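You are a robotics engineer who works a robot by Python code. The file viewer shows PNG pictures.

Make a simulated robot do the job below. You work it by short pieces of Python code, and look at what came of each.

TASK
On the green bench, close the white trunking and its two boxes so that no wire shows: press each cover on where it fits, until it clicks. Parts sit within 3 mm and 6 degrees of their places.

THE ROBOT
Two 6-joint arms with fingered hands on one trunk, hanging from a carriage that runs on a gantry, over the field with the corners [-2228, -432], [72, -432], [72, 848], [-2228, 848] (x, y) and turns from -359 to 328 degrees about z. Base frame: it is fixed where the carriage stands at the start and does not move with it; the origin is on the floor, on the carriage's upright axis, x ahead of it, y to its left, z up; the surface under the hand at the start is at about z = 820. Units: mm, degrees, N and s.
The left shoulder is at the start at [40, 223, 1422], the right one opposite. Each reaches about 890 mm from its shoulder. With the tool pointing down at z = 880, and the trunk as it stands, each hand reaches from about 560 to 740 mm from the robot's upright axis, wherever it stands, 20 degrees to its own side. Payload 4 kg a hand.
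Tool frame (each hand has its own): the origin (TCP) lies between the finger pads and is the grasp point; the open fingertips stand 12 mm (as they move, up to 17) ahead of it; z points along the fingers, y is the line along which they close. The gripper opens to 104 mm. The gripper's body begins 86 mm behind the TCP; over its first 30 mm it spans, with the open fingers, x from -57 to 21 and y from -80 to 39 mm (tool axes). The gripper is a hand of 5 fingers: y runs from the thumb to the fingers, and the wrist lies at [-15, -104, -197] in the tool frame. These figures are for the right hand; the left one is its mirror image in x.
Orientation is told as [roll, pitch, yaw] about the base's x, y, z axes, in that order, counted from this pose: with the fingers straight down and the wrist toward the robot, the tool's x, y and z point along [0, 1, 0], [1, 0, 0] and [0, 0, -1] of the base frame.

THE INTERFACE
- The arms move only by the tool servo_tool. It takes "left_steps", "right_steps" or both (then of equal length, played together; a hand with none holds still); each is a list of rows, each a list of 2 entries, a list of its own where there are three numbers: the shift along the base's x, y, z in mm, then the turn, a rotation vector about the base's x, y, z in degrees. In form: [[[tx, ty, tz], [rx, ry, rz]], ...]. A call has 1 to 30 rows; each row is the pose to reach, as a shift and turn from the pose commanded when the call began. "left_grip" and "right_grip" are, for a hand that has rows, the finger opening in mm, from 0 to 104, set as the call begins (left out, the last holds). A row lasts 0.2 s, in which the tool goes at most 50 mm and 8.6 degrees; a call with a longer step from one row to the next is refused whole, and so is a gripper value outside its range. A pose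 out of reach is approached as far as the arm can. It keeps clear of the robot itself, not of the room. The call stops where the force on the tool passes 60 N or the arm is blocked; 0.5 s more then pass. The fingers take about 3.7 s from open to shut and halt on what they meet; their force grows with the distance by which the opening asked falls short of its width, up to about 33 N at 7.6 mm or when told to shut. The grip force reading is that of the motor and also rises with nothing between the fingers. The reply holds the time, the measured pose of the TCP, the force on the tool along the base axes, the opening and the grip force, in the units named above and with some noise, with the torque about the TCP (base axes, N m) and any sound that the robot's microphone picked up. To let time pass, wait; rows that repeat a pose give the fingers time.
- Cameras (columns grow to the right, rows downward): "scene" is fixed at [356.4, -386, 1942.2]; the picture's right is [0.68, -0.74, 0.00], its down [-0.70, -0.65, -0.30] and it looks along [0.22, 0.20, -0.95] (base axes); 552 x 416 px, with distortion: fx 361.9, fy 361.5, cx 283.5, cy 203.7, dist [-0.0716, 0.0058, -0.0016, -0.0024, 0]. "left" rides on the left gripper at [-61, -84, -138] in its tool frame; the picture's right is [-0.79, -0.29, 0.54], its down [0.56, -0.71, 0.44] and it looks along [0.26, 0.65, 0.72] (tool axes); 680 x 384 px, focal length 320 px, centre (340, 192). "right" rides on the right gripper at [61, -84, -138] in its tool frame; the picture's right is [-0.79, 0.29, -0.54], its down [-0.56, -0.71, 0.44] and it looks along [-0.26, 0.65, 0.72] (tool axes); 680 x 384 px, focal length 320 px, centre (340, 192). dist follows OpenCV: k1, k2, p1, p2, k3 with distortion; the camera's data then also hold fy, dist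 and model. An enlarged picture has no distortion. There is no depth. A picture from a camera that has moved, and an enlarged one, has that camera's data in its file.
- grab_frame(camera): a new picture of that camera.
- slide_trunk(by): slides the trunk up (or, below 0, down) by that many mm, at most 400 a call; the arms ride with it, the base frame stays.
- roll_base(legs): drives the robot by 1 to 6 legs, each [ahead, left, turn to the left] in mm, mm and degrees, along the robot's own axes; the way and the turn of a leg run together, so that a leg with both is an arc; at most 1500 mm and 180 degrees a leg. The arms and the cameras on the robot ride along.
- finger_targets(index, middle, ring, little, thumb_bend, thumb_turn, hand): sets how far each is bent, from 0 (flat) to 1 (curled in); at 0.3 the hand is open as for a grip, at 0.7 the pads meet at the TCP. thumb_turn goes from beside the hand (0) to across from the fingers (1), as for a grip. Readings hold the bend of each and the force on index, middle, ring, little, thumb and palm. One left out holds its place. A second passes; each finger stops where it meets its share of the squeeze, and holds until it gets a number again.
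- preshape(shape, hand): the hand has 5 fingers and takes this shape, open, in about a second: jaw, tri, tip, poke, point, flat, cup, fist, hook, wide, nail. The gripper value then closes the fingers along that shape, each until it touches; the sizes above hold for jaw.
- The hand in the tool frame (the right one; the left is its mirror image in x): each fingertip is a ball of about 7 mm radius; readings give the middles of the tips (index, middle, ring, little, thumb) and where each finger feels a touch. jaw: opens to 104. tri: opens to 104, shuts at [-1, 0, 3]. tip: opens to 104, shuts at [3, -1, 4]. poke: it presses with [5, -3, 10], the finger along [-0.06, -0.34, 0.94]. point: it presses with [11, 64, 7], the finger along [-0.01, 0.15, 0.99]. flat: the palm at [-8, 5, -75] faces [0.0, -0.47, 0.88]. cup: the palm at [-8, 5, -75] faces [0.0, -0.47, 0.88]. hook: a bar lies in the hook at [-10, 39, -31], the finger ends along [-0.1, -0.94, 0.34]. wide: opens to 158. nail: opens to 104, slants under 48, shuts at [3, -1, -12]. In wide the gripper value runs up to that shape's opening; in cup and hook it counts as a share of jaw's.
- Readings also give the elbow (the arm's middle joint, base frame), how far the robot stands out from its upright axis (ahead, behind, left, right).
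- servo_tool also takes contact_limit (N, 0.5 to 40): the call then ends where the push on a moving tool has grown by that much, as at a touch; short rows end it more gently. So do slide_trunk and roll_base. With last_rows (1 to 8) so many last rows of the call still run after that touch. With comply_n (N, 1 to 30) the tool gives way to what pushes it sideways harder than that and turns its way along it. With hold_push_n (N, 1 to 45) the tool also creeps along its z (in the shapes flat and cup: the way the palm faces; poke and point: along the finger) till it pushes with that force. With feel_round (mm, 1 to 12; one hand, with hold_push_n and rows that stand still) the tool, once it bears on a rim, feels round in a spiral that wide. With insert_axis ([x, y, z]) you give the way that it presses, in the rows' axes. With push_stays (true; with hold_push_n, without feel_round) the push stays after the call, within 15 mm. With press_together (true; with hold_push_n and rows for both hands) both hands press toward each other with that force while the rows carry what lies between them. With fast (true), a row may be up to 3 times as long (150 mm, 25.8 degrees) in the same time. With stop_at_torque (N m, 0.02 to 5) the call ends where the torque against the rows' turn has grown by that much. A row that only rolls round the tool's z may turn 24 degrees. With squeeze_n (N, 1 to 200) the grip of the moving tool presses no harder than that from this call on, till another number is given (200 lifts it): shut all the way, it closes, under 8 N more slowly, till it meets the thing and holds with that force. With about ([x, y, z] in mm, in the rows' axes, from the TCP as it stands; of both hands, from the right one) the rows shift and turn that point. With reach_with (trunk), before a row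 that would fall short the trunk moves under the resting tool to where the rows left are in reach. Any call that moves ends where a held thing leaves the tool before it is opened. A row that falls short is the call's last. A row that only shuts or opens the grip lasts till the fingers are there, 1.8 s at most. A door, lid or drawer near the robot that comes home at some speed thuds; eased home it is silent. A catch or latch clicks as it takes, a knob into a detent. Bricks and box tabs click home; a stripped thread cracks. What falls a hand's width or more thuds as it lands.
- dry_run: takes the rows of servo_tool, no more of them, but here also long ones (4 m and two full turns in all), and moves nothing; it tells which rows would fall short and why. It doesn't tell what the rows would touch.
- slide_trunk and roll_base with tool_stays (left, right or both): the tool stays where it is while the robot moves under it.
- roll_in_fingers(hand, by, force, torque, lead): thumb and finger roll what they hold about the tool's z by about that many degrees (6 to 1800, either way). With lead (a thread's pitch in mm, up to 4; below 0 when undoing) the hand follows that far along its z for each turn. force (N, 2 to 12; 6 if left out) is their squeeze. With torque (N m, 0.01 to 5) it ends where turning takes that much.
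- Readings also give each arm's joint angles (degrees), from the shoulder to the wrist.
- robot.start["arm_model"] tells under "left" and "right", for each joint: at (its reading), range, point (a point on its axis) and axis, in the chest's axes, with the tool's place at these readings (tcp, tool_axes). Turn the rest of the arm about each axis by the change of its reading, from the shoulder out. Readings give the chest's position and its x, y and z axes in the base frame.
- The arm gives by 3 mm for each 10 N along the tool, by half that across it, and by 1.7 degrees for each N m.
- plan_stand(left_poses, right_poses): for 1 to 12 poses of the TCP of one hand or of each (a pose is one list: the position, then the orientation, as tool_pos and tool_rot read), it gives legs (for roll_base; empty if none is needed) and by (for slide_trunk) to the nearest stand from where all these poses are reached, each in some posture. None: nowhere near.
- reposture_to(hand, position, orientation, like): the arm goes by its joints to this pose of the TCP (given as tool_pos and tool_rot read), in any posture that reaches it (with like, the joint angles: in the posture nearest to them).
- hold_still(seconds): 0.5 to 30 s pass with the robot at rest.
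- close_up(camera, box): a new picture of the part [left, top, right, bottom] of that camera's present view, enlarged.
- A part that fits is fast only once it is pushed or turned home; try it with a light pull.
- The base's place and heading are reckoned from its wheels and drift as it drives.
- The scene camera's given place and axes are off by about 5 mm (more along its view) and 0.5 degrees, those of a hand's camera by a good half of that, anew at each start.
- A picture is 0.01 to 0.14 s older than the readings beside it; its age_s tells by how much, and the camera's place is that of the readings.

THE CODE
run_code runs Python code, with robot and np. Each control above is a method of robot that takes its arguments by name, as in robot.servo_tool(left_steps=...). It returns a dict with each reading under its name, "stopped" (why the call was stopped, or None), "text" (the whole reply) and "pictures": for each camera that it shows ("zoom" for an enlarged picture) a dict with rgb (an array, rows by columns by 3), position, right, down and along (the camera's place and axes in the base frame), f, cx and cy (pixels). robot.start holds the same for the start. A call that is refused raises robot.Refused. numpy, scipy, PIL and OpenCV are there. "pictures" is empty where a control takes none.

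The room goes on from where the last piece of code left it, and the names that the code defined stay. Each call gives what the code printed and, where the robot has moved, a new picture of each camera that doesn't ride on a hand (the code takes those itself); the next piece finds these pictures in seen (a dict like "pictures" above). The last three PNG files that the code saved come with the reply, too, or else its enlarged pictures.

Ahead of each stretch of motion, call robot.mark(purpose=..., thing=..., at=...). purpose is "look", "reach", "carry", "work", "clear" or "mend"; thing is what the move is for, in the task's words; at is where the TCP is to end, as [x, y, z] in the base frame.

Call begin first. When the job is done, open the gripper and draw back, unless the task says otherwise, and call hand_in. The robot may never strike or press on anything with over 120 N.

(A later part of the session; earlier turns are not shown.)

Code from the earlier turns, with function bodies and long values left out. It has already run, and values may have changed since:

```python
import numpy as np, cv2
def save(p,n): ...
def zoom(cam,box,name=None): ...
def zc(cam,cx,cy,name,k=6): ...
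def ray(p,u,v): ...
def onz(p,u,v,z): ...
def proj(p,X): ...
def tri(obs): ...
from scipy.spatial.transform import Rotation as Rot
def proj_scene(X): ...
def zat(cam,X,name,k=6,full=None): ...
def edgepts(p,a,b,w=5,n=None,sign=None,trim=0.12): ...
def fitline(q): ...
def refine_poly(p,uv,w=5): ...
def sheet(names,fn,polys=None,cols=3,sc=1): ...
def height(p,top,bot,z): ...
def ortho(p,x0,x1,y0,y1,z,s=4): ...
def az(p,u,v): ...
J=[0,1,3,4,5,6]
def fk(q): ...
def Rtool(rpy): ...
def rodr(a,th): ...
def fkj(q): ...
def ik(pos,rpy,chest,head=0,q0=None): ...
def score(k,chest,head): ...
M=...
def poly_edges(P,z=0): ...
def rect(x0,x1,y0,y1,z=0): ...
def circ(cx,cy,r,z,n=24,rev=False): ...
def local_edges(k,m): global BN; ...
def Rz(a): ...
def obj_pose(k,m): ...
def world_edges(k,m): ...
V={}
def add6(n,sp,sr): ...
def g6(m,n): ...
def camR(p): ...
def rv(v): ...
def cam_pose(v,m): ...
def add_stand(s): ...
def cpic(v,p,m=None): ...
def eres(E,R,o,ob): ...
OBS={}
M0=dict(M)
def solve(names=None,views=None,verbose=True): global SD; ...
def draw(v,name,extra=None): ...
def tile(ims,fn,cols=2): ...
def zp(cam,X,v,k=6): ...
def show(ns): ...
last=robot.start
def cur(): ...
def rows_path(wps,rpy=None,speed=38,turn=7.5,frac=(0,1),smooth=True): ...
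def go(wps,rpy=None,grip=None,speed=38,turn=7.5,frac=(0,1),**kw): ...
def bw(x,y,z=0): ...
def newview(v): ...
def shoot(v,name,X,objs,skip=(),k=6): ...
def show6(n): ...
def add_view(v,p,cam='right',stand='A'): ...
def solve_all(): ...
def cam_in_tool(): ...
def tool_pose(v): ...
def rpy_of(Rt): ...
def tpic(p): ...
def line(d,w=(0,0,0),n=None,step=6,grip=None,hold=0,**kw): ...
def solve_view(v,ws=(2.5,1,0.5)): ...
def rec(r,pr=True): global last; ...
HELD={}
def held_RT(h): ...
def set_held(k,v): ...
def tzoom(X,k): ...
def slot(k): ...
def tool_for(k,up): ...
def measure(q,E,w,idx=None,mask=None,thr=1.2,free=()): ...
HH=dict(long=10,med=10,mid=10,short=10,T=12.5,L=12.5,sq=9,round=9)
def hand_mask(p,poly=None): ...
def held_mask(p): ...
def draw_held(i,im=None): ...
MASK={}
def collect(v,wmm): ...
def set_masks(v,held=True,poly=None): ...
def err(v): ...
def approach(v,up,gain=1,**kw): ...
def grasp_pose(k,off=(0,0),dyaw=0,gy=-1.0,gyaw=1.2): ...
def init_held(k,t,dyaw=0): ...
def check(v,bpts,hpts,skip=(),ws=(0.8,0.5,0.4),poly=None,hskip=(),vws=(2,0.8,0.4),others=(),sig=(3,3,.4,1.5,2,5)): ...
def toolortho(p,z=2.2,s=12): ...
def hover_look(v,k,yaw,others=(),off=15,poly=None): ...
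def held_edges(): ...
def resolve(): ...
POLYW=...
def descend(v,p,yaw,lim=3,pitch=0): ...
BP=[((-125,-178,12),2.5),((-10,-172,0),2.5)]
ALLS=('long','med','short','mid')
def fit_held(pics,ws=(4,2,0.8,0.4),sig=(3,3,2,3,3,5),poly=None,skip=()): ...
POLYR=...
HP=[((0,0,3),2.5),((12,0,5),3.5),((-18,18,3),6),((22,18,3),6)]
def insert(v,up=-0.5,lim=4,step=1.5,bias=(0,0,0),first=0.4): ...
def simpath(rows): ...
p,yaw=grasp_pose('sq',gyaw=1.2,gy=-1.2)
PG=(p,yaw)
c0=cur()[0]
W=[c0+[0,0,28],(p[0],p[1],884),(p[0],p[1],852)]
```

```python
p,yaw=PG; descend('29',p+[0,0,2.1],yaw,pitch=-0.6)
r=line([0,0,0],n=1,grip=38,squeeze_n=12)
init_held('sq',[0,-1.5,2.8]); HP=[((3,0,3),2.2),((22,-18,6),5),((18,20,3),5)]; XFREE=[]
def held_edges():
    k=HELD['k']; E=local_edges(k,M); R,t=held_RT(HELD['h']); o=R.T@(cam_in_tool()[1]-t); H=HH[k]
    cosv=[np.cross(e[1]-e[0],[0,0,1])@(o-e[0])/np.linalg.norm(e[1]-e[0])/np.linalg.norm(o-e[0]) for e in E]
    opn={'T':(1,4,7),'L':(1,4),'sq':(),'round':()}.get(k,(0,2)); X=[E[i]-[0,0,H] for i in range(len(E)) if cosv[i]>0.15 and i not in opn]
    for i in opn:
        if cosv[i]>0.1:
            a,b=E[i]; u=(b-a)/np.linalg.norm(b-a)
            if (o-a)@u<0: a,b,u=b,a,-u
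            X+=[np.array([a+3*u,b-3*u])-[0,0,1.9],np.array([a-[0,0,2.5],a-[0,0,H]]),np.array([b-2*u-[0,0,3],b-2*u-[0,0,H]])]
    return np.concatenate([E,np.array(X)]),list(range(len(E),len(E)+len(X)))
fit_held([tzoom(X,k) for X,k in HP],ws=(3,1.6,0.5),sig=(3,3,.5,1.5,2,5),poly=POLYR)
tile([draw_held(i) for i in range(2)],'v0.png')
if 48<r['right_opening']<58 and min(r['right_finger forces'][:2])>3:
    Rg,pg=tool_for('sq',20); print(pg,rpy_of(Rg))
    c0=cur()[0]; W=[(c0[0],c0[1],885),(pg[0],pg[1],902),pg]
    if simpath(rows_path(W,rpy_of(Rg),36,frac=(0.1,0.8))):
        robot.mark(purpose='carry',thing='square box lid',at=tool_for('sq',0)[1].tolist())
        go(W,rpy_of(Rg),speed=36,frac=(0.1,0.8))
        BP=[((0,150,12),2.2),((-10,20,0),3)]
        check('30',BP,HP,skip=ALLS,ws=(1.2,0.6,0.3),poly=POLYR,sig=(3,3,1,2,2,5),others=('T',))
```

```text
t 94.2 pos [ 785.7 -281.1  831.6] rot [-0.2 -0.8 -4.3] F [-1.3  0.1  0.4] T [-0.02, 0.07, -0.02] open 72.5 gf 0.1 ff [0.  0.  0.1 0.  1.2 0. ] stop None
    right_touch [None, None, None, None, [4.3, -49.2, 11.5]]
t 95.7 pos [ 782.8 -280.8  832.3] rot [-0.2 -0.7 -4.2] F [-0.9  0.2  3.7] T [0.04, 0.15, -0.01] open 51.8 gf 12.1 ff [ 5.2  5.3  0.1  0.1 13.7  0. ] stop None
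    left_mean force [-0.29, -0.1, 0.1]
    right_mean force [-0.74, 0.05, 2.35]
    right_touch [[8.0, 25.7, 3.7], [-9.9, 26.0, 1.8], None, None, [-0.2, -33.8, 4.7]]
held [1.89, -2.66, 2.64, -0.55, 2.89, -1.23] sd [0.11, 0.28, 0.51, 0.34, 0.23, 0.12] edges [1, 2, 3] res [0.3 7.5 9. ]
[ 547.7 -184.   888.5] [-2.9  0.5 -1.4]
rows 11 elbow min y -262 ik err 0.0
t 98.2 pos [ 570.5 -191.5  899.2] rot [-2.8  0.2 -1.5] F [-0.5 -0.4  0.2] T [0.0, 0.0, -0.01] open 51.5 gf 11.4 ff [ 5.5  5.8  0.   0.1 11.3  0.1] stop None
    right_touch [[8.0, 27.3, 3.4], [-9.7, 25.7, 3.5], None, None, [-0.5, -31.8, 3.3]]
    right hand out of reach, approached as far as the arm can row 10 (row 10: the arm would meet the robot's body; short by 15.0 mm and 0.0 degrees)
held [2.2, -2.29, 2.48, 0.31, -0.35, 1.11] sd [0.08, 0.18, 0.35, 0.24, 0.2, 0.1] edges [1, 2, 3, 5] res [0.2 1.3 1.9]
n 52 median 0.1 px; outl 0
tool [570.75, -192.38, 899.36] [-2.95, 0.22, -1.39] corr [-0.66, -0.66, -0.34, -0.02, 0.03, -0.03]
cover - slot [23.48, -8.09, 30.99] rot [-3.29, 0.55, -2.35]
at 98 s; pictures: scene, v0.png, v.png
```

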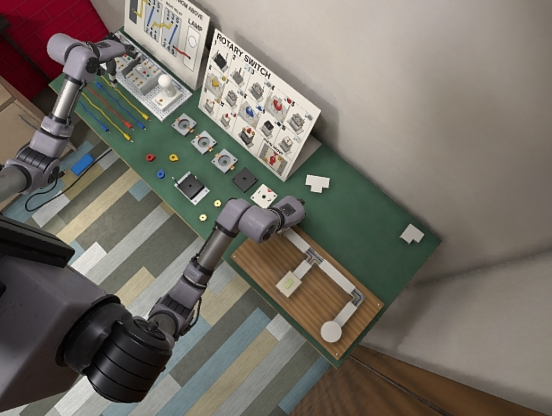

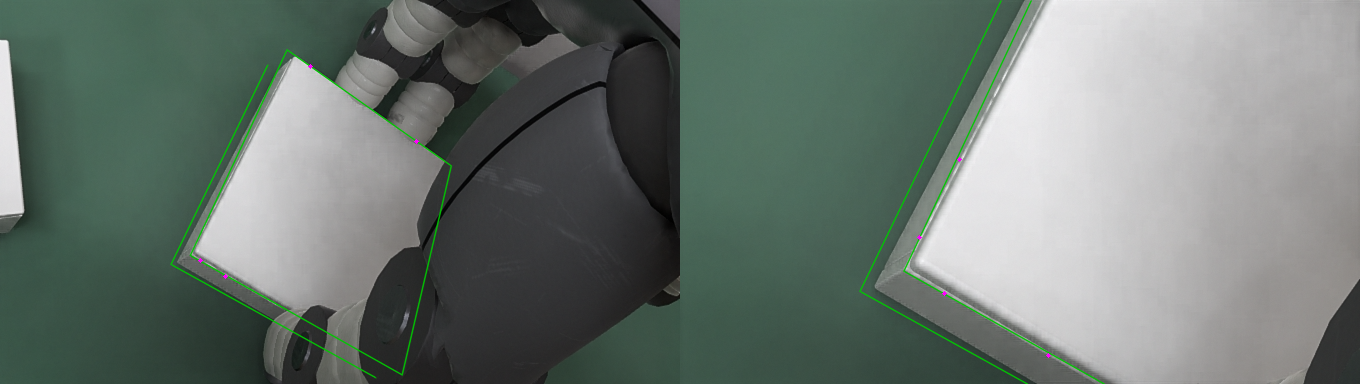

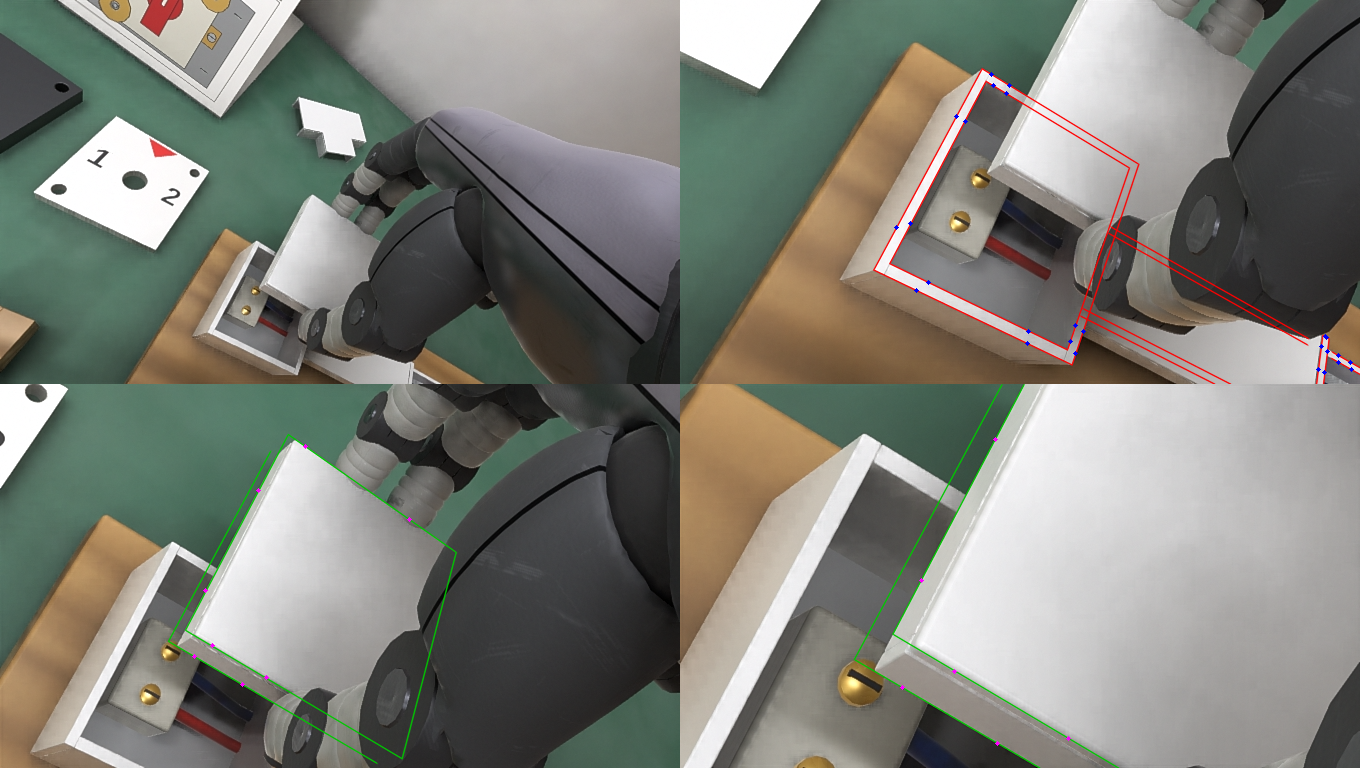

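```python
HELD['h'][0]=0.2
fit_held(HELD['pics'],ws=(0.6,0.4,0.3),sig=(3,3,1,2,2,5),poly=POLYR); err('30')
tile([draw_held(i) for i in range(3)],'v.png')
Rg,pg=tool_for('sq',12); Rt,pt=tool_pose('30'); w=np.degrees(Rot.from_matrix(Rg@Rt.T).as_rotvec())
print(robot.dry_run(right_steps=[[(pg-pt).tolist(),w.tolist()],[(pg-pt-[0,0,15]).tolist(),w.tolist()]])['text'])
print(robot.plan_stand(right_poses=[list(map(float,np.r_[pg+[-5,3,0],rpy_of(Rg)])),list(map(float,np.r_[pg+[-5,3,-20],rpy_of(Rg)]))])['text'])
print(last['right_joint angles'],last['right_elbow'])
for ch,hd in (([59,-48,1360],12),([59,-48,1400],12),([59,-48,1360],20),([59,-48,1360],25),([66,-100,1360],25),([66,-120,1360],30),([66,-120,1340],25),([66,-100,1320],25)):
    print(ch,hd)
    for nm,(p,y) in dict(sq=(pg,1),Tp=([757,-196,833],39),Td=([543,-358,870],5),Lp=([818,-533,833],8),Ld=([518,-514,870],-85)).items():
        q,e,el,wr=ik(p,[0,0,y],np.array(ch,float),hd); print('   ',nm,round(e,1),q[J],el)
```

```text
held [0.22, -2.58, 2.12, 0.4, -1.32, 1.82] sd [0.09, 0.2, 0.38, 0.27, 0.17, 0.1] edges [1, 2, 3, 4, 5] res [0.5 2.3 6. ]
cover - slot [23.15, -10.05, 31.45] rot [-4.26, 0.63, -3.07]
every row is in reach
right fingertips at the last pose, as now bent (base frame): [[579.0, -174.0, 861.0], [579.0, -192.0, 861.0], [545.0, -211.0, 930.0], [542.0, -228.0, 933.0], [511.0, -185.0, 861.0]]
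legs: [[16.9, 16.6, 0.0]]
by: 0.0
[0.4, -11.7, 0.0, 107.5, -20.8, -71.6, 8.7] [161.0, -182.0, 1023.7]
[59, -48, 1360] 12
    sq 0.0 [ -4.4 -12.3 109.6 -17.1 -68.    7.1] [ 133.7 -185.1 1022.5]
    Tp 0.1 [ 36.3   7.1  50.1  28.1 -56.  -39.1] [ 374.7 -252.4 1102.6]
    Td 0.0 [-16.   28.7 112.1  15.3 -58.5  20.5] [ 125.9 -430.6 1061.5]
    Lp 72.6 [ 58.2  28.7   4.1  42.9 -36.5 -46.2] [ 403.7 -373.8 1163.4]
    Ld 0.0 [ -6.2  30.3  96.1  -6.4 -95.2  98.7] [ 178.5 -428.3 1061.6]
[59, -48, 1400] 12
    sq 0.0 [ -5.5 -10.9 103.  -16.8 -60.8   9.7] [ 129.  -194.7 1060.8]
    Tp 0.1 [ 41.3   6.8  34.1  31.9 -46.5 -46.3] [ 395.7 -245.9 1163.3]
    Td 0.0 [-14.9  24.6 105.2  13.8 -53.1  16.6] [ 124.2 -408.5 1089.9]
    Lp 88.2 [ 56.2  27.3   2.   43.9 -32.  -46.7] [ 398.7 -366.4 1192.9]
    Ld 0.1 [ -5.2  26.8  88.6  -9.9 -88.7  98.9] [ 179.2 -409.2 1091.5]
[59, -48, 1360] 20
    sq 0.0 [-10.5  -2.6 115.1 -14.  -69.4  18.5] [ 136.9 -240.6 1016.5]
    Tp 0.0 [ 26.3  16.4  63.1  33.  -57.7 -31.6] [ 368.9 -275.8 1077.4]
    Td 0.0 [-32.2  44.3 114.7  11.3 -47.2  45.3] [ 155.7 -505.9 1135.6]
    Lp 67.8 [ 39.1  37.9  27.   50.7 -43.7 -35.7] [ 471.1 -357.4 1227.9]
    Ld 0.2 [-23.3  45.9 103.5   9.6 -93.4 118. ] [ 194.8 -499.1 1128.3]
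[59, -48, 1360] 25
    sq 0.0 [-15.3   4.1 118.2 -12.3 -69.5  27.2] [ 144.3 -281.8 1021. ]
    Tp 0.0 [ 19.7  22.8  69.5  36.9 -56.7 -26.4] [ 368.6 -296.7 1071.6]
    Td 0.2 [-46.3  56.7 113.9   0.6 -38.4  71.5] [ 206.  -542.7 1207.5]
    Lp 60.4 [ 26.6  43.9  37.2  59.3 -43.4 -29.9] [ 466.6 -362.6 1199.4]
    Ld 0.1 [-39.4  60.2 107.7  21.6 -86.1 136.1] [ 238.6 -539.7 1208.6]
[66, -100, 1360] 25
    sq 0.0 [-11.7  -8.3 115.5 -21.3 -68.8  21.3] [ 139.6 -257.1 1020.5]
    Tp 0.0 [ 20.8  16.5  70.6  29.2 -57.5 -23.2] [ 369.8 -312.5 1062.5]
    Td 0.0 [-35.6  39.5 119.    3.3 -51.2  51.2] [ 171.2 -538.6 1126.7]
    Lp 14.7 [ 45.4  40.6  11.8  56.3 -37.2 -43.7] [ 445.9 -418.5 1161.7]
    Ld 0.0 [-30.1  46.2 110.8  10.5 -97.6 127.3] [ 217.  -549.6 1138.7]
[66, -120, 1360] 30
    sq 0.0 [-14.   -6.3 117.  -22.7 -69.5  27.2] [ 146.9 -286.9 1020.9]
    Tp 0.0 [ 15.8  20.5  75.4  29.8 -56.4 -16.9] [ 373.8 -339.  1058.2]
    Td 0.0 [-42.6  43.3 120.2  -2.7 -49.7  64.1] [ 202.4 -571.1 1155.3]
    Lp 0.1 [ 23.9  45.9  35.7  58.  -38.7 -24.1] [ 443.7 -444.8 1153.4]
    Ld 0.1 [-40.5  54.1 115.3  17.9 -95.  141.2] [ 258.  -588.6 1187.1]
[66, -120, 1340] 25
    sq 0.1 [ -9.3 -13.1 116.8 -24.7 -71.5  18. ] [ 141.3 -245.  1004.4]
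    Tp 0.0 [ 21.6  14.7  73.7  26.1 -60.8 -20.7] [ 369.8 -320.7 1041.6]
    Td 0.0 [-33.3  37.2 123.2   3.5 -57.4  48.6] [ 170.7 -546.6 1094.3]
    Lp 0.2 [ 31.   41.4  36.6  49.5 -42.8 -23.2] [ 436.5 -444.3 1134.2]
    Ld 0.0 [ -28.5   45.4  115.    10.2 -103.1  126.9] [ 219.5 -564.6 1113.1]
[66, -100, 1320] 25
    sq 0.1 [ -9.7  -9.5 121.6 -21.5 -76.2  17.9] [ 147.9 -245.3  980.4]
    Tp 0.0 [ 20.2  17.9  78.2  28.7 -63.8 -19.5] [ 369.5 -321.5 1023.3]
    Td 0.1 [-41.4  51.8 125.3   3.6 -52.9  64. ] [ 203.9 -580.2 1140.4]
    Lp 0.0 [ 30.5  44.1  38.   51.8 -45.1 -23.8] [ 435.1 -438.4 1122.8]
    Ld 0.1 [-38.6  62.  119.3  23.7 -97.1 140.8] [ 255.  -593.1 1174.8]
at 98 s; pictures: scene, v.png
```

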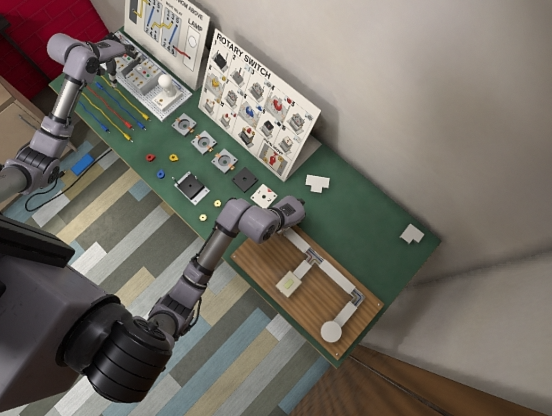

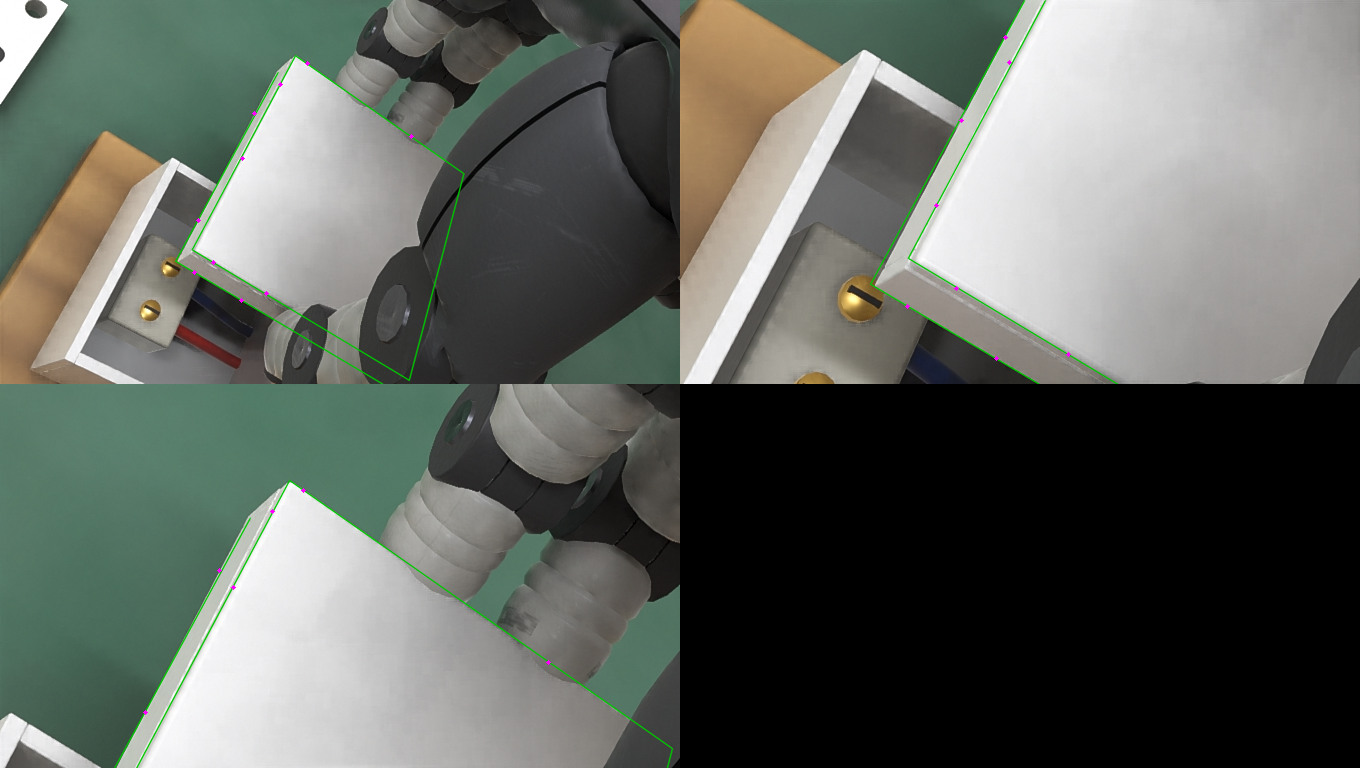

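```python
_he0=held_edges
def held_edges():
    E,free=_he0()
    if HELD['k']=='sq':
        q=M['qh']; E=np.concatenate([E,[[[q,q,-2.5],[q,q,-10]]]]); free=free+[len(E)-1]
    return E,free
XFREE=[1]; HP=[((3,0,3),2.2),((22,-18,6),5),((18,20,3),5),((-18,25,3),6)]
fit_held([tzoom(X,k) for X,k in HP],ws=(0.4,0.3),sig=(3,3,1,2,2,5),poly=POLYR,skip=(2,)); err('30')
tile([draw_held(i) for i in range(4)],'v.png')
Rg,pg=tool_for('sq',11); Rt,pt=tool_pose('30'); w=np.degrees(Rot.from_matrix(Rg@Rt.T).as_rotvec()); print(pg,rpy_of(Rg))
for m in (0,1,2,3,5):
    d=pg-pt+[-m,m,0]; print(m,robot.dry_run(right_steps=[[d.tolist(),w.tolist()],[(d-[0,0,22]).tolist(),w.tolist()]])['text'][:150])
```

```text
held [0.06, -2.38, 2.39, 0.38, -0.37, 1.13] sd [0.1, 0.19, 0.37, 0.24, 0.25, 0.12] edges [1, 3, 4, 5, 6] res [0.2 0.5 1.9]
cover - slot [23.34, -10.23, 31.19] rot [-3.31, 0.62, -2.37]
[ 547.4 -182.2  879.2] [ 0.4 -0.4  1. ]
0 right hand would fall short: row 1 (row 1: the arm would meet the robot's body; short by 28.0 mm and 4.0 degrees; another posture of the arm reaches t
1 right hand would fall short: row 1 (row 1: the arm would meet the robot's body; short by 31.0 mm and 4.0 degrees; another posture of the arm reaches t
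2 right hand would fall short: row 1, 2 (row 1: the arm would meet the robot's body; short by 33.0 mm and 4.0 degrees; the last pose is in reach with th
3 right hand would fall short: row 1, 2 (row 1: the arm would meet the robot's body; short by 34.0 mm and 4.0 degrees; the last pose is in reach with th
5 right hand would fall short: row 1, 2 (row 1: the arm would meet the robot's body; short by 37.0 mm and 4.0 degrees; the last pose is in reach with th
at 98 s; pictures: scene, v.png
```

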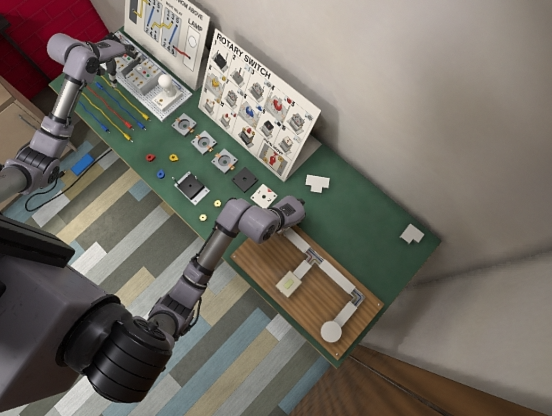

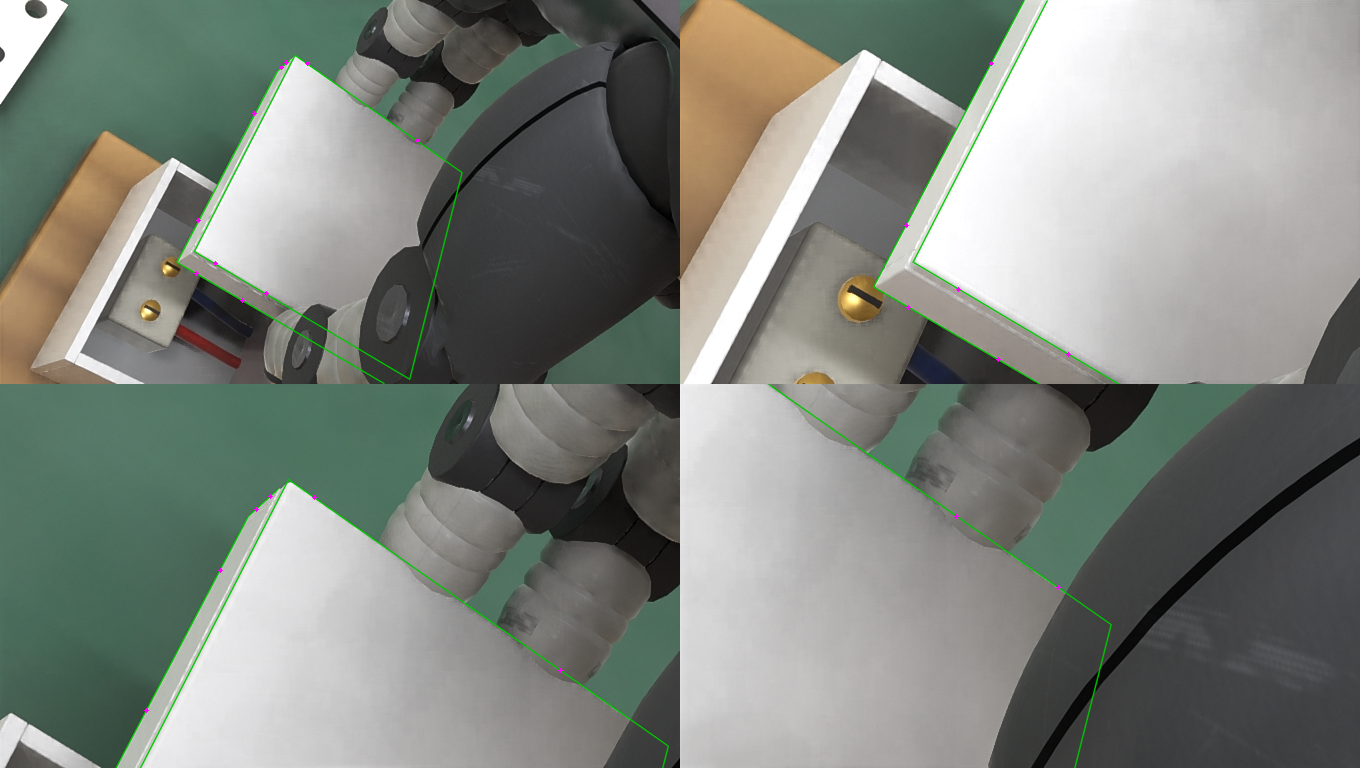

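```python
rec(robot.roll_base(legs=[[-20.4,14.6,0]]))
STAND='B'; add_stand('B')
def solve_view(v,ws=(2.5,1,0.5)):
    s=V[v]['stand']; ns=['v_%s_%d'%(v,i) for i in range(6)]
    if s!='A' and sum(d['stand']==s for d in V.values())==1: ns+=['st'+s+n for n in 'xyh']
    for w in ws: collect(v,w); solve(ns,[v],verbose=(w==ws[-1]))
    Rt,pt=tool_pose(v); print('tool',np.round(pt,2).tolist(),np.round(rpy_of(Rt),2).tolist(),'corr',np.round(g6(M,'v_%s_'%v),2).tolist()); return Rt,pt
BP=[((0,150,12),2.2),((-10,20,0),3),((-20,165,12),5)]
check('31',BP,HP,skip=ALLS,ws=(0.5,0.3),poly=POLYR,sig=(3,3,1,2,2,5),others=('T',),hskip=(2,),vws=(3,1.5,0.8,0.4))
```

```text
t 99.2 pos [ 546.6 -182.1  899. ] rot [-2.9  0.3 -1.5] F [0.4 0.2 0.1] T [-0.02, 0.0, 0.0] open 51.5 gf 12.5 ff [ 5.5  6.   0.   0.  11.3  0.1] stop None
    right_touch [[8.3, 26.3, 4.5], [-10.9, 26.1, 3.2], None, None, [-0.9, -30.9, 3.5]]
held [0.01, -2.32, 2.51, 0.32, -0.28, 1.05] sd [0.1, 0.19, 0.37, 0.24, 0.26, 0.12] edges [1, 3, 4, 5, 6] res [0.2 1.1 2.1]
n 56 median 0.09 px; outl 0
tool [546.84, -181.61, 898.92] [-2.94, 0.4, -1.41] corr [0.08, 0.05, -1.01, -0.04, 0.02, -0.01]
cover - slot [-0.52, 0.48, 30.64] rot [-3.22, 0.73, -2.3]
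at 99 s; pictures: scene, v.png
```

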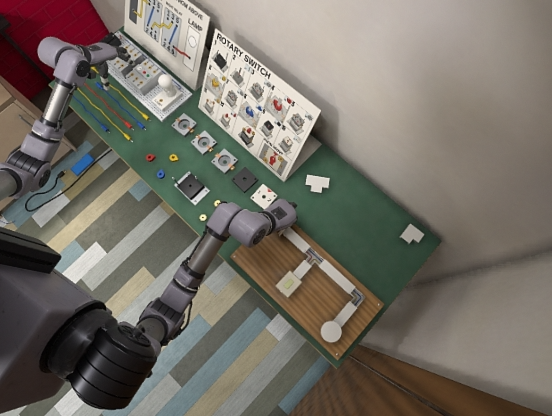

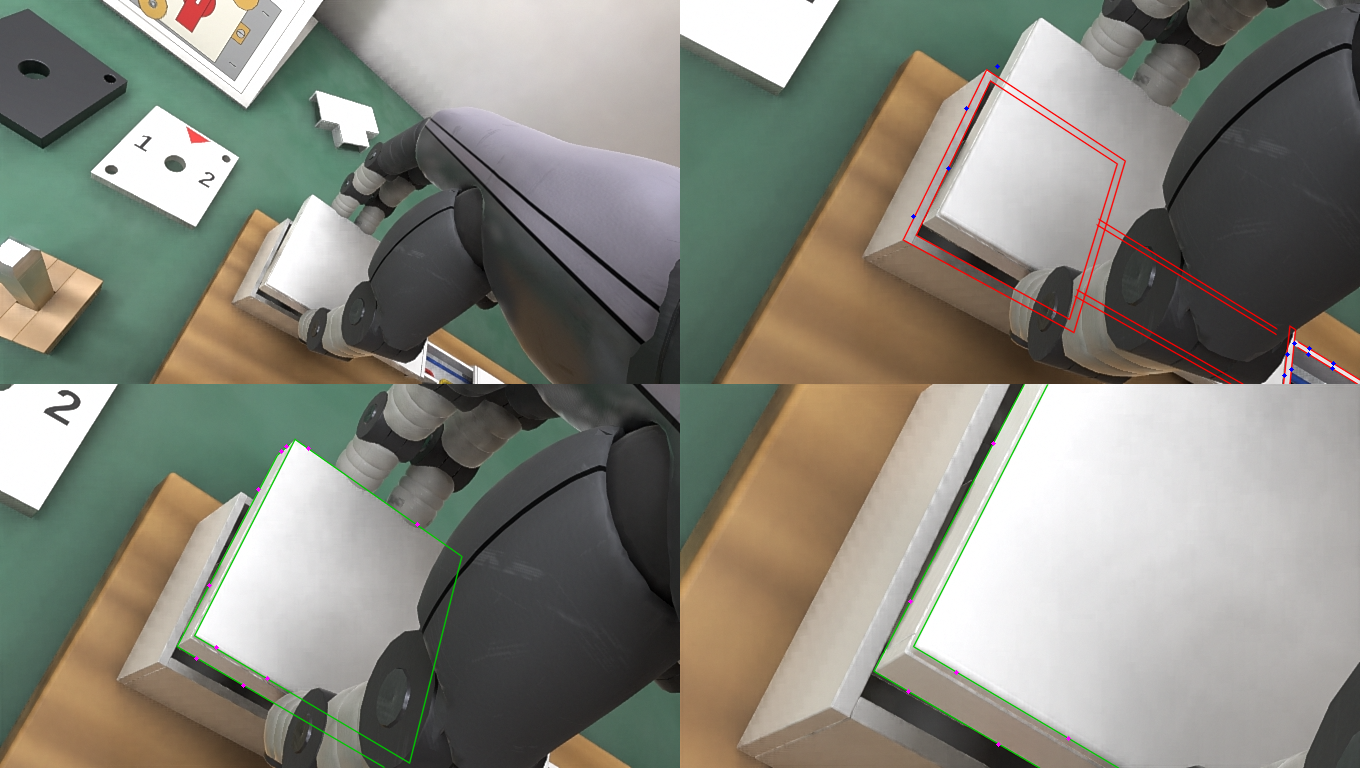

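```python
_le0=local_edges; M['hb']=-15.; M0['hb']=-15.; NB0=len(_le0('board',M))
def local_edges(k,m):
    E=_le0(k,m)
    if k=='board':
        global BN; sy,sh,hb=m['sy'],m['sh'],m['hb']
        X=[[[sh,sy+sh,hb],[-sh,sy+sh,hb]],[[-sh,sy+sh,hb],[-sh,sy-sh,hb]]]; BN=BN+['foot1','foot2']; E=np.concatenate([E,X])
    return E
def collect(v,wmm):
    for name,(p,objs,skip) in V[v]['pics'].items():
        q=cpic(v,p)
        for k in objs:
            E=world_edges(k,M); dist=np.linalg.norm(E.mean((0,1))-q['position']) if k!='board' else np.linalg.norm(onz(q,p['rgb'].shape[1]/2,p['rgb'].shape[0]/2,846)-q['position'])
            sk=tuple(skip)+(('foot1',) if q['position'][1]<bw(0,190)[1] else ())
            idx=[i for i,n in enumerate(BN) if n not in sk] if k=='board' else None
            ob=measure(q,E,max(2.5,wmm*q['f']/dist),idx,mask=MASK.get((v,name)),free=(NB0,NB0+1) if k=='board' else ())
            if len(ob): OBS[(v,name,k)]=ob
            else: OBS.pop((v,name,k),None)
for v in ('11','12','30','31'): collect(v,0.6)
resolve(); show(['hb','stBx','stBy','stBh'])
approach('31',11,step=4)
check('32',BP,HP,skip=ALLS+('sq',),ws=(0.5,0.3),poly=POLYR,sig=(3,3,1,2,2,5),others=('T',),hskip=(2,))
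```

```text
n 3396 median 0.08 px; outl 20
{'hb': (-14.66, 0.14), 'stBx': (1.42, 0.74), 'stBy': (1.02, 0.94), 'stBh': (0.0, 0.08)}
cover - slot [-0.5, 0.48, 30.65] rot [-3.21, 0.74, -2.31]
t 100.5 pos [ 547.2 -182.5  878.7] rot [ 0.4 -0.4  0.9] F [ 0.4 -0.4 -1. ] T [0.03, 0.0, 0.0] open 51.5 gf 11.4 ff [ 5.4  5.8  0.   0.  11.3  0. ] stop None
    right_touch [[8.0, 26.6, 3.6], [-9.9, 26.5, 3.3], None, None, [-1.1, -32.1, 2.9]]
held [-0.01, -2.32, 2.72, 0.23, -0.26, 1.04] sd [0.1, 0.19, 0.36, 0.24, 0.25, 0.12] edges [1, 3, 4, 5, 6] res [0.2 0.6 1.8]
n 52 median 0.1 px; outl 0
tool [547.45, -182.14, 879.36] [0.38, -0.37, 0.84] corr [-0.74, -0.95, -0.29, -0.09, 0.05, -0.05]
cover - slot [0.14, -0.12, 10.91] rot [0.12, -0.14, -0.08]
at 101 s; pictures: scene, v.png
```

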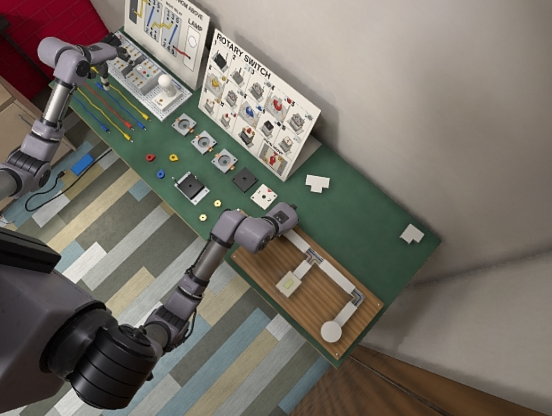

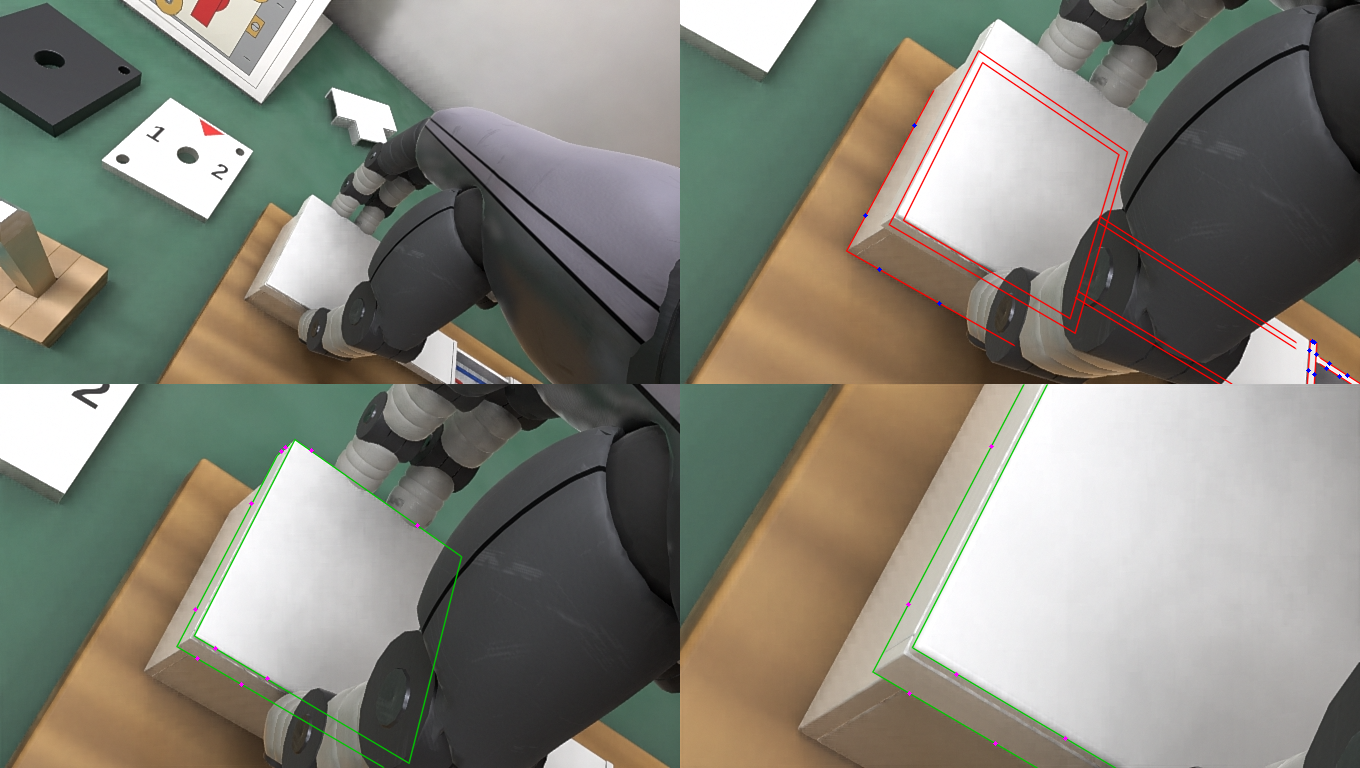

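```python
robot.mark(purpose='work',thing='square box lid',at=tool_for('sq',-1)[1].tolist())
insert('32',up=-2.5,lim=5)
check('33',BP,HP,skip=ALLS+('sq',),ws=(0.8,0.5,0.3),poly=POLYR,sig=(3,3,1,2,2,5),others=('T',),hskip=(2,))
```

```text
cover - slot [0.14, -0.12, 10.91] rot [0.12, -0.14, -0.08]
t 103.3 pos [ 548.4 -184.4  869.3] rot [ 0.1 -0.1  0.9] F [-0.5  0.1  1.8] T [0.0, 0.0, 0.04] open 51.5 gf 12.3 ff [ 5.7  5.9  0.   0.  12.3  0. ] stop stopped in row 10 (right hand): the force on the tool changed by as much as was asked; the commanded pose now lies on the row's line, as far along as the tool got
    right_touch [[7.6, 26.3, 4.0], [-9.5, 26.4, 2.6], None, None, [-1.2, -32.1, 2.4]]
held [-0.02, -2.52, 2.24, -0.02, -0.06, 1.0] sd [0.1, 0.19, 0.36, 0.24, 0.25, 0.12] edges [1, 3, 4, 5, 6] res [0.2 0.5 1.9]
n 52 median 0.09 px; outl 0
tool [548.05, -182.12, 869.27] [0.1, -0.09, 0.84] corr [-0.78, -2.15, 0.94, -0.09, 0.03, -0.06]
cover - slot [0.52, -0.13, 1.32] rot [0.04, -0.11, -0.05]
at 103 s; pictures: scene, v.png
```

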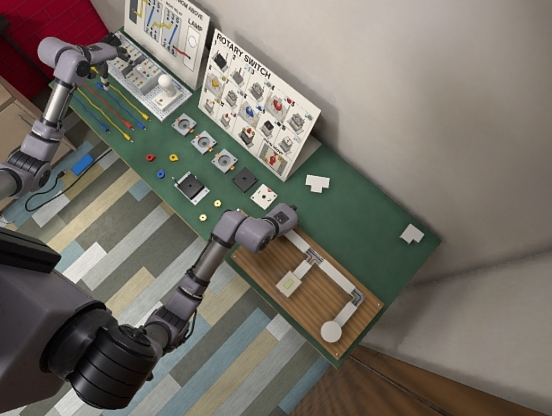

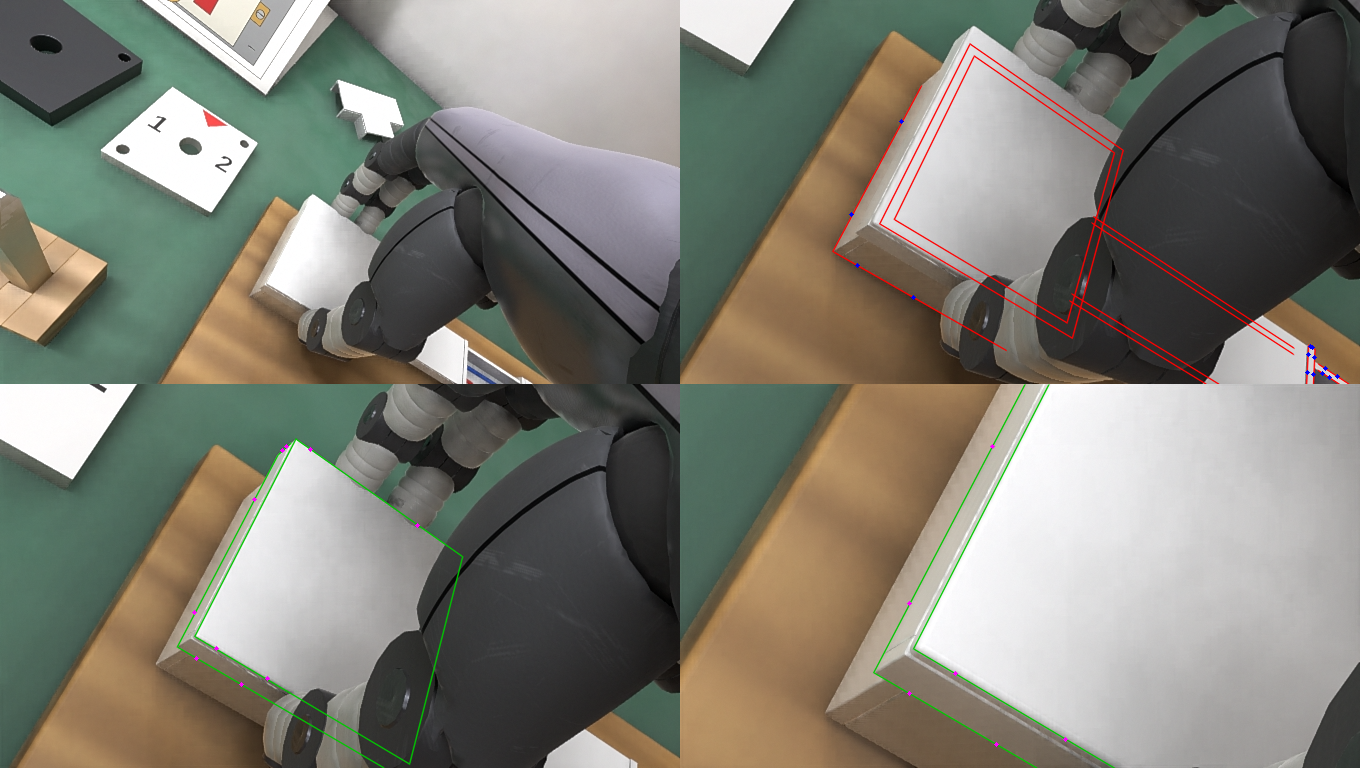

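```python
r=line([-0.6,0,-9.5],n=7,grip=30,squeeze_n=22,contact_limit=18)
if 'heard' in r:
    r=line([0,0,(r['right_wrist_force'][2]+2.5)*0.42],n=4,hold=2)
check('34',BP,HP,skip=ALLS+('sq',),ws=(1.2,0.6,0.3),poly=POLYR,sig=(3,3,2,2,2,5),others=('T',),hskip=(2,))
```

```text
t 104.9 pos [ 549.  -181.8  866.7] rot [ 0.2 -0.3  0.9] F [-4.6  1.1 15.7] T [0.0, 0.1, 0.04] open 47.6 gf 22.3 ff [10.2 10.4  0.   0.1 24.6  0. ] stop None
    right_touch [[8.2, 25.0, 2.8], [-10.8, 25.0, 2.8], None, None, [-0.3, -32.1, 2.9]]
    heard snap
t 106.2 pos [ 547.2 -182.7  867.5] rot [ 0.1 -0.4  0.9] F [-1.4  0.3  2. ] T [0.01, 0.02, 0.0] open 47.3 gf 21.8 ff [ 9.7 11.3  0.   0.1 21.8  0. ] stop None
    left_mean force [0.19, 0.22, -0.29]
    right_mean force [-0.86, 1.07, 3.5]
    right_touch [[7.7, 26.1, 4.2], [-10.2, 25.6, 4.6], None, None, [0.2, -31.8, 3.2]]
held [0.12, -2.45, 2.15, 0.17, -0.06, 1.09] sd [0.1, 0.2, 0.38, 0.25, 0.25, 0.12] edges [1, 3, 4, 5, 6] res [0.2 0.6 1.9]
n 28 median 0.24 px; outl 0
tool [548.39, -181.9, 868.59] [0.26, -0.35, 1.28] corr [-1.52, -1.9, -0.04, 0.14, -0.04, 0.27]
cover - slot [0.94, 0.22, 0.71] rot [0.21, -0.17, 0.31]
at 106 s; pictures: scene, v.png
```

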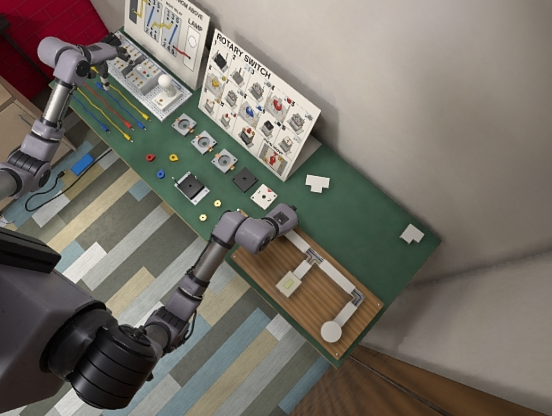

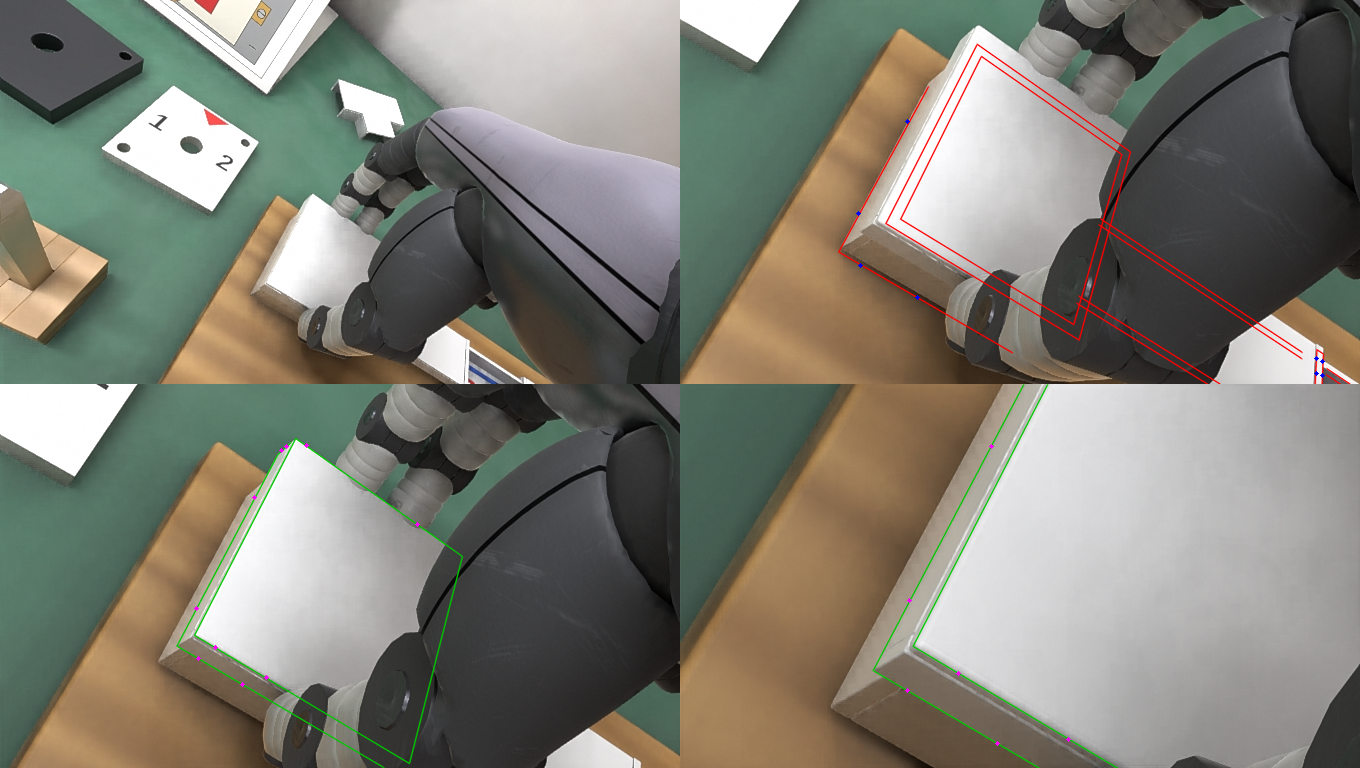

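```python
for k in [k for k in OBS if k[0]=='34']: OBS.pop(k)
r=line([0,0,3.6],n=2,hold=2)
check('35',BP,HP,skip=ALLS+('sq',),ws=(1.2,0.6,0.3),poly=POLYR,sig=(3,3,2,2,2,5),others=('T',),hskip=(2,),vws=(4,2,0.8,0.4))
if r['right_mean force'][2]<-0.8:
    robot.mark(purpose='clear',thing='square box lid',at=[547,-182,895])
    line([0,0,0],n=1,grip=69)
    p,yaw=grasp_pose('T',off=(0,-25.6),gyaw=5,gy=-1.0); PG=(p,yaw); print(PG)
    c0=cur()[0]; W=[c0+[0,0,30],(p[0],p[1],886),(p[0],p[1],856)]
    if simpath(rows_path(W,[0,0,yaw],36,frac=(0.15,0.9))):
        robot.mark(purpose='reach',thing='tee cover',at=[p[0],p[1],833])
        go([c0+[0,0,30],c0+[35,-2,30]],[0,0,6],speed=30,frac=(0.5,1))
        go([(p[0],p[1],886),(p[0],p[1],854)],[0,0,yaw],grip=47,speed=36,frac=(0,0.85))
        hover_look('36','T',yaw,(),off=0)
```

```text
t 107.1 pos [ 547.1 -182.2  870.8] rot [ 0.  -0.4  0.9] F [ 0.5 -0.4 -4.3] T [0.02, -0.04, 0.05] open 47.0 gf 21.8 ff [10.3 11.6  0.   0.  21.4  0.1] stop None
    left_mean force [0.24, 0.26, -0.35]
    right_mean force [0.48, -0.15, -4.19]
    right_touch [[8.2, 27.8, 4.1], [-10.2, 26.8, 3.5], None, None, [0.1, -31.3, 3.4]]
held [0.08, -1.96, 3.15, 0.15, -0.05, 1.09] sd [0.1, 0.2, 0.38, 0.25, 0.25, 0.12] edges [1, 3, 4, 5, 6] res [0.1 0.5 2. ]
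n 50 median 0.09 px; outl 0
tool [547.01, -182.09, 869.14] [0.1, -0.25, 0.94] corr [-1.51, -0.5, 0.38, 0.03, -0.03, 0.0]
cover - slot [0.06, 0.0, 0.27] rot [0.05, -0.1, -0.03]
t 108.7 pos [ 546.8 -182.7  870.6] rot [ 0.1 -0.4  0.8] F [ 0.2  0.6 -0.5] T [-0.01, 0.0, 0.0] open 69.5 gf 0.0 ff [0.  0.1 0.  0.  0.  0.1] stop None
    left_mean force [0.14, 0.03, 0.08]
    right_mean force [0.17, 0.0, -1.16]
(array([ 755.2, -194.8,  832.6]), 38.637962466359596)
rows 9 elbow min y -249 ik err 0.1
t 109.6 pos [ 582.6 -185.   901.1] rot [0.2 0.4 5.9] F [-0.4 -0.3 -0.9] T [0.02, -0.01, 0.01] open 69.5 gf 0.1 ff [0.1 0.  0.  0.1 0.  0. ] stop None
t 111.4 pos [ 753.5 -195.8  854. ] rot [-0.3 -0.1 38.7] F [ 0.2 -0.3  0.5] T [0.02, -0.01, -0.01] open 46.0 gf 0.2 ff [0.  0.  0.  0.1 0.  0.1] stop None
n 16 median 0.08 px; outl 0
tool [753.4, -195.36, 853.19] [-0.26, 0.04, 38.78] corr [-1.65, -0.74, -0.54, -0.03, 0.06, 0.0]
at 111 s; pictures: scene, v.png
```

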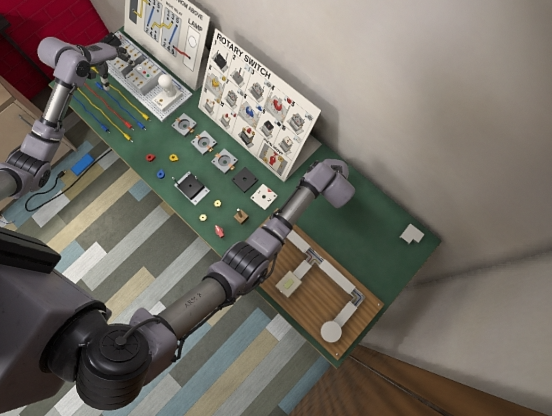

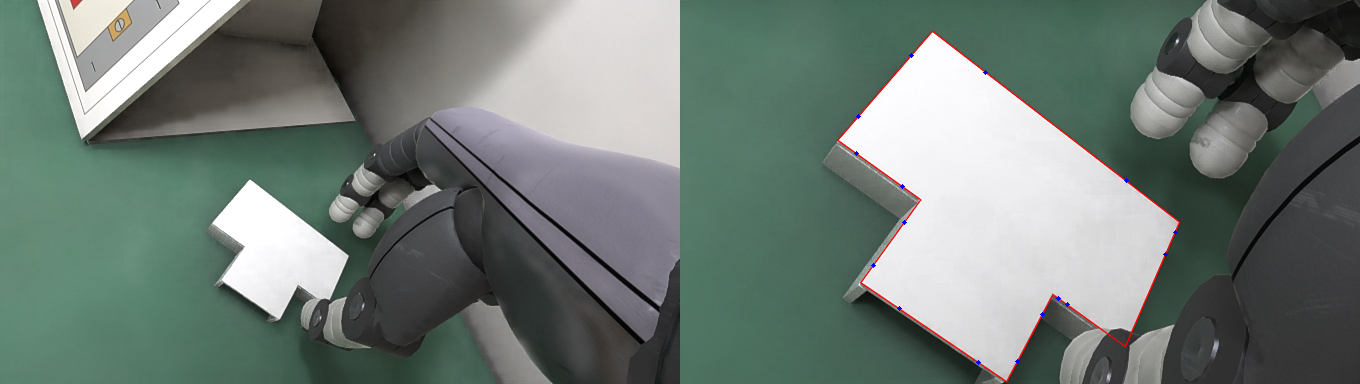

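```python
p,yaw=PG; descend('36',p+[0,0,0.6],yaw)
hover_look('37','T',yaw,(),off=0)
Rt,pt=tool_pose('37'); R,t=obj_pose('T',M); print('tips in T frame',[np.round(R.T@(pt+Rt@np.array(x)-t),1).tolist() for x in np.array(last['right_fingertips'])[[0,1,4]]])
```

```text
t 113.0 pos [ 757.5 -194.2  834.3] rot [ 0.2  0.  38.7] F [-0.3  0.4  0. ] T [0.04, 0.04, -0.01] open 46.0 gf 0.0 ff [0.  0.1 0.1 0.1 0.  0.1] stop None
n 14 median 0.09 px; outl 0
tool [755.78, -194.16, 834.04] [0.2, 0.01, 38.69] corr [-1.74, -1.1, 0.36, -0.03, 0.03, -0.03]
tips in T frame [[30.6, -15.3, -3.2], [32.4, -33.0, -2.9], [-30.9, -28.9, -1.7]]
at 113 s; pictures: scene, v.png
```

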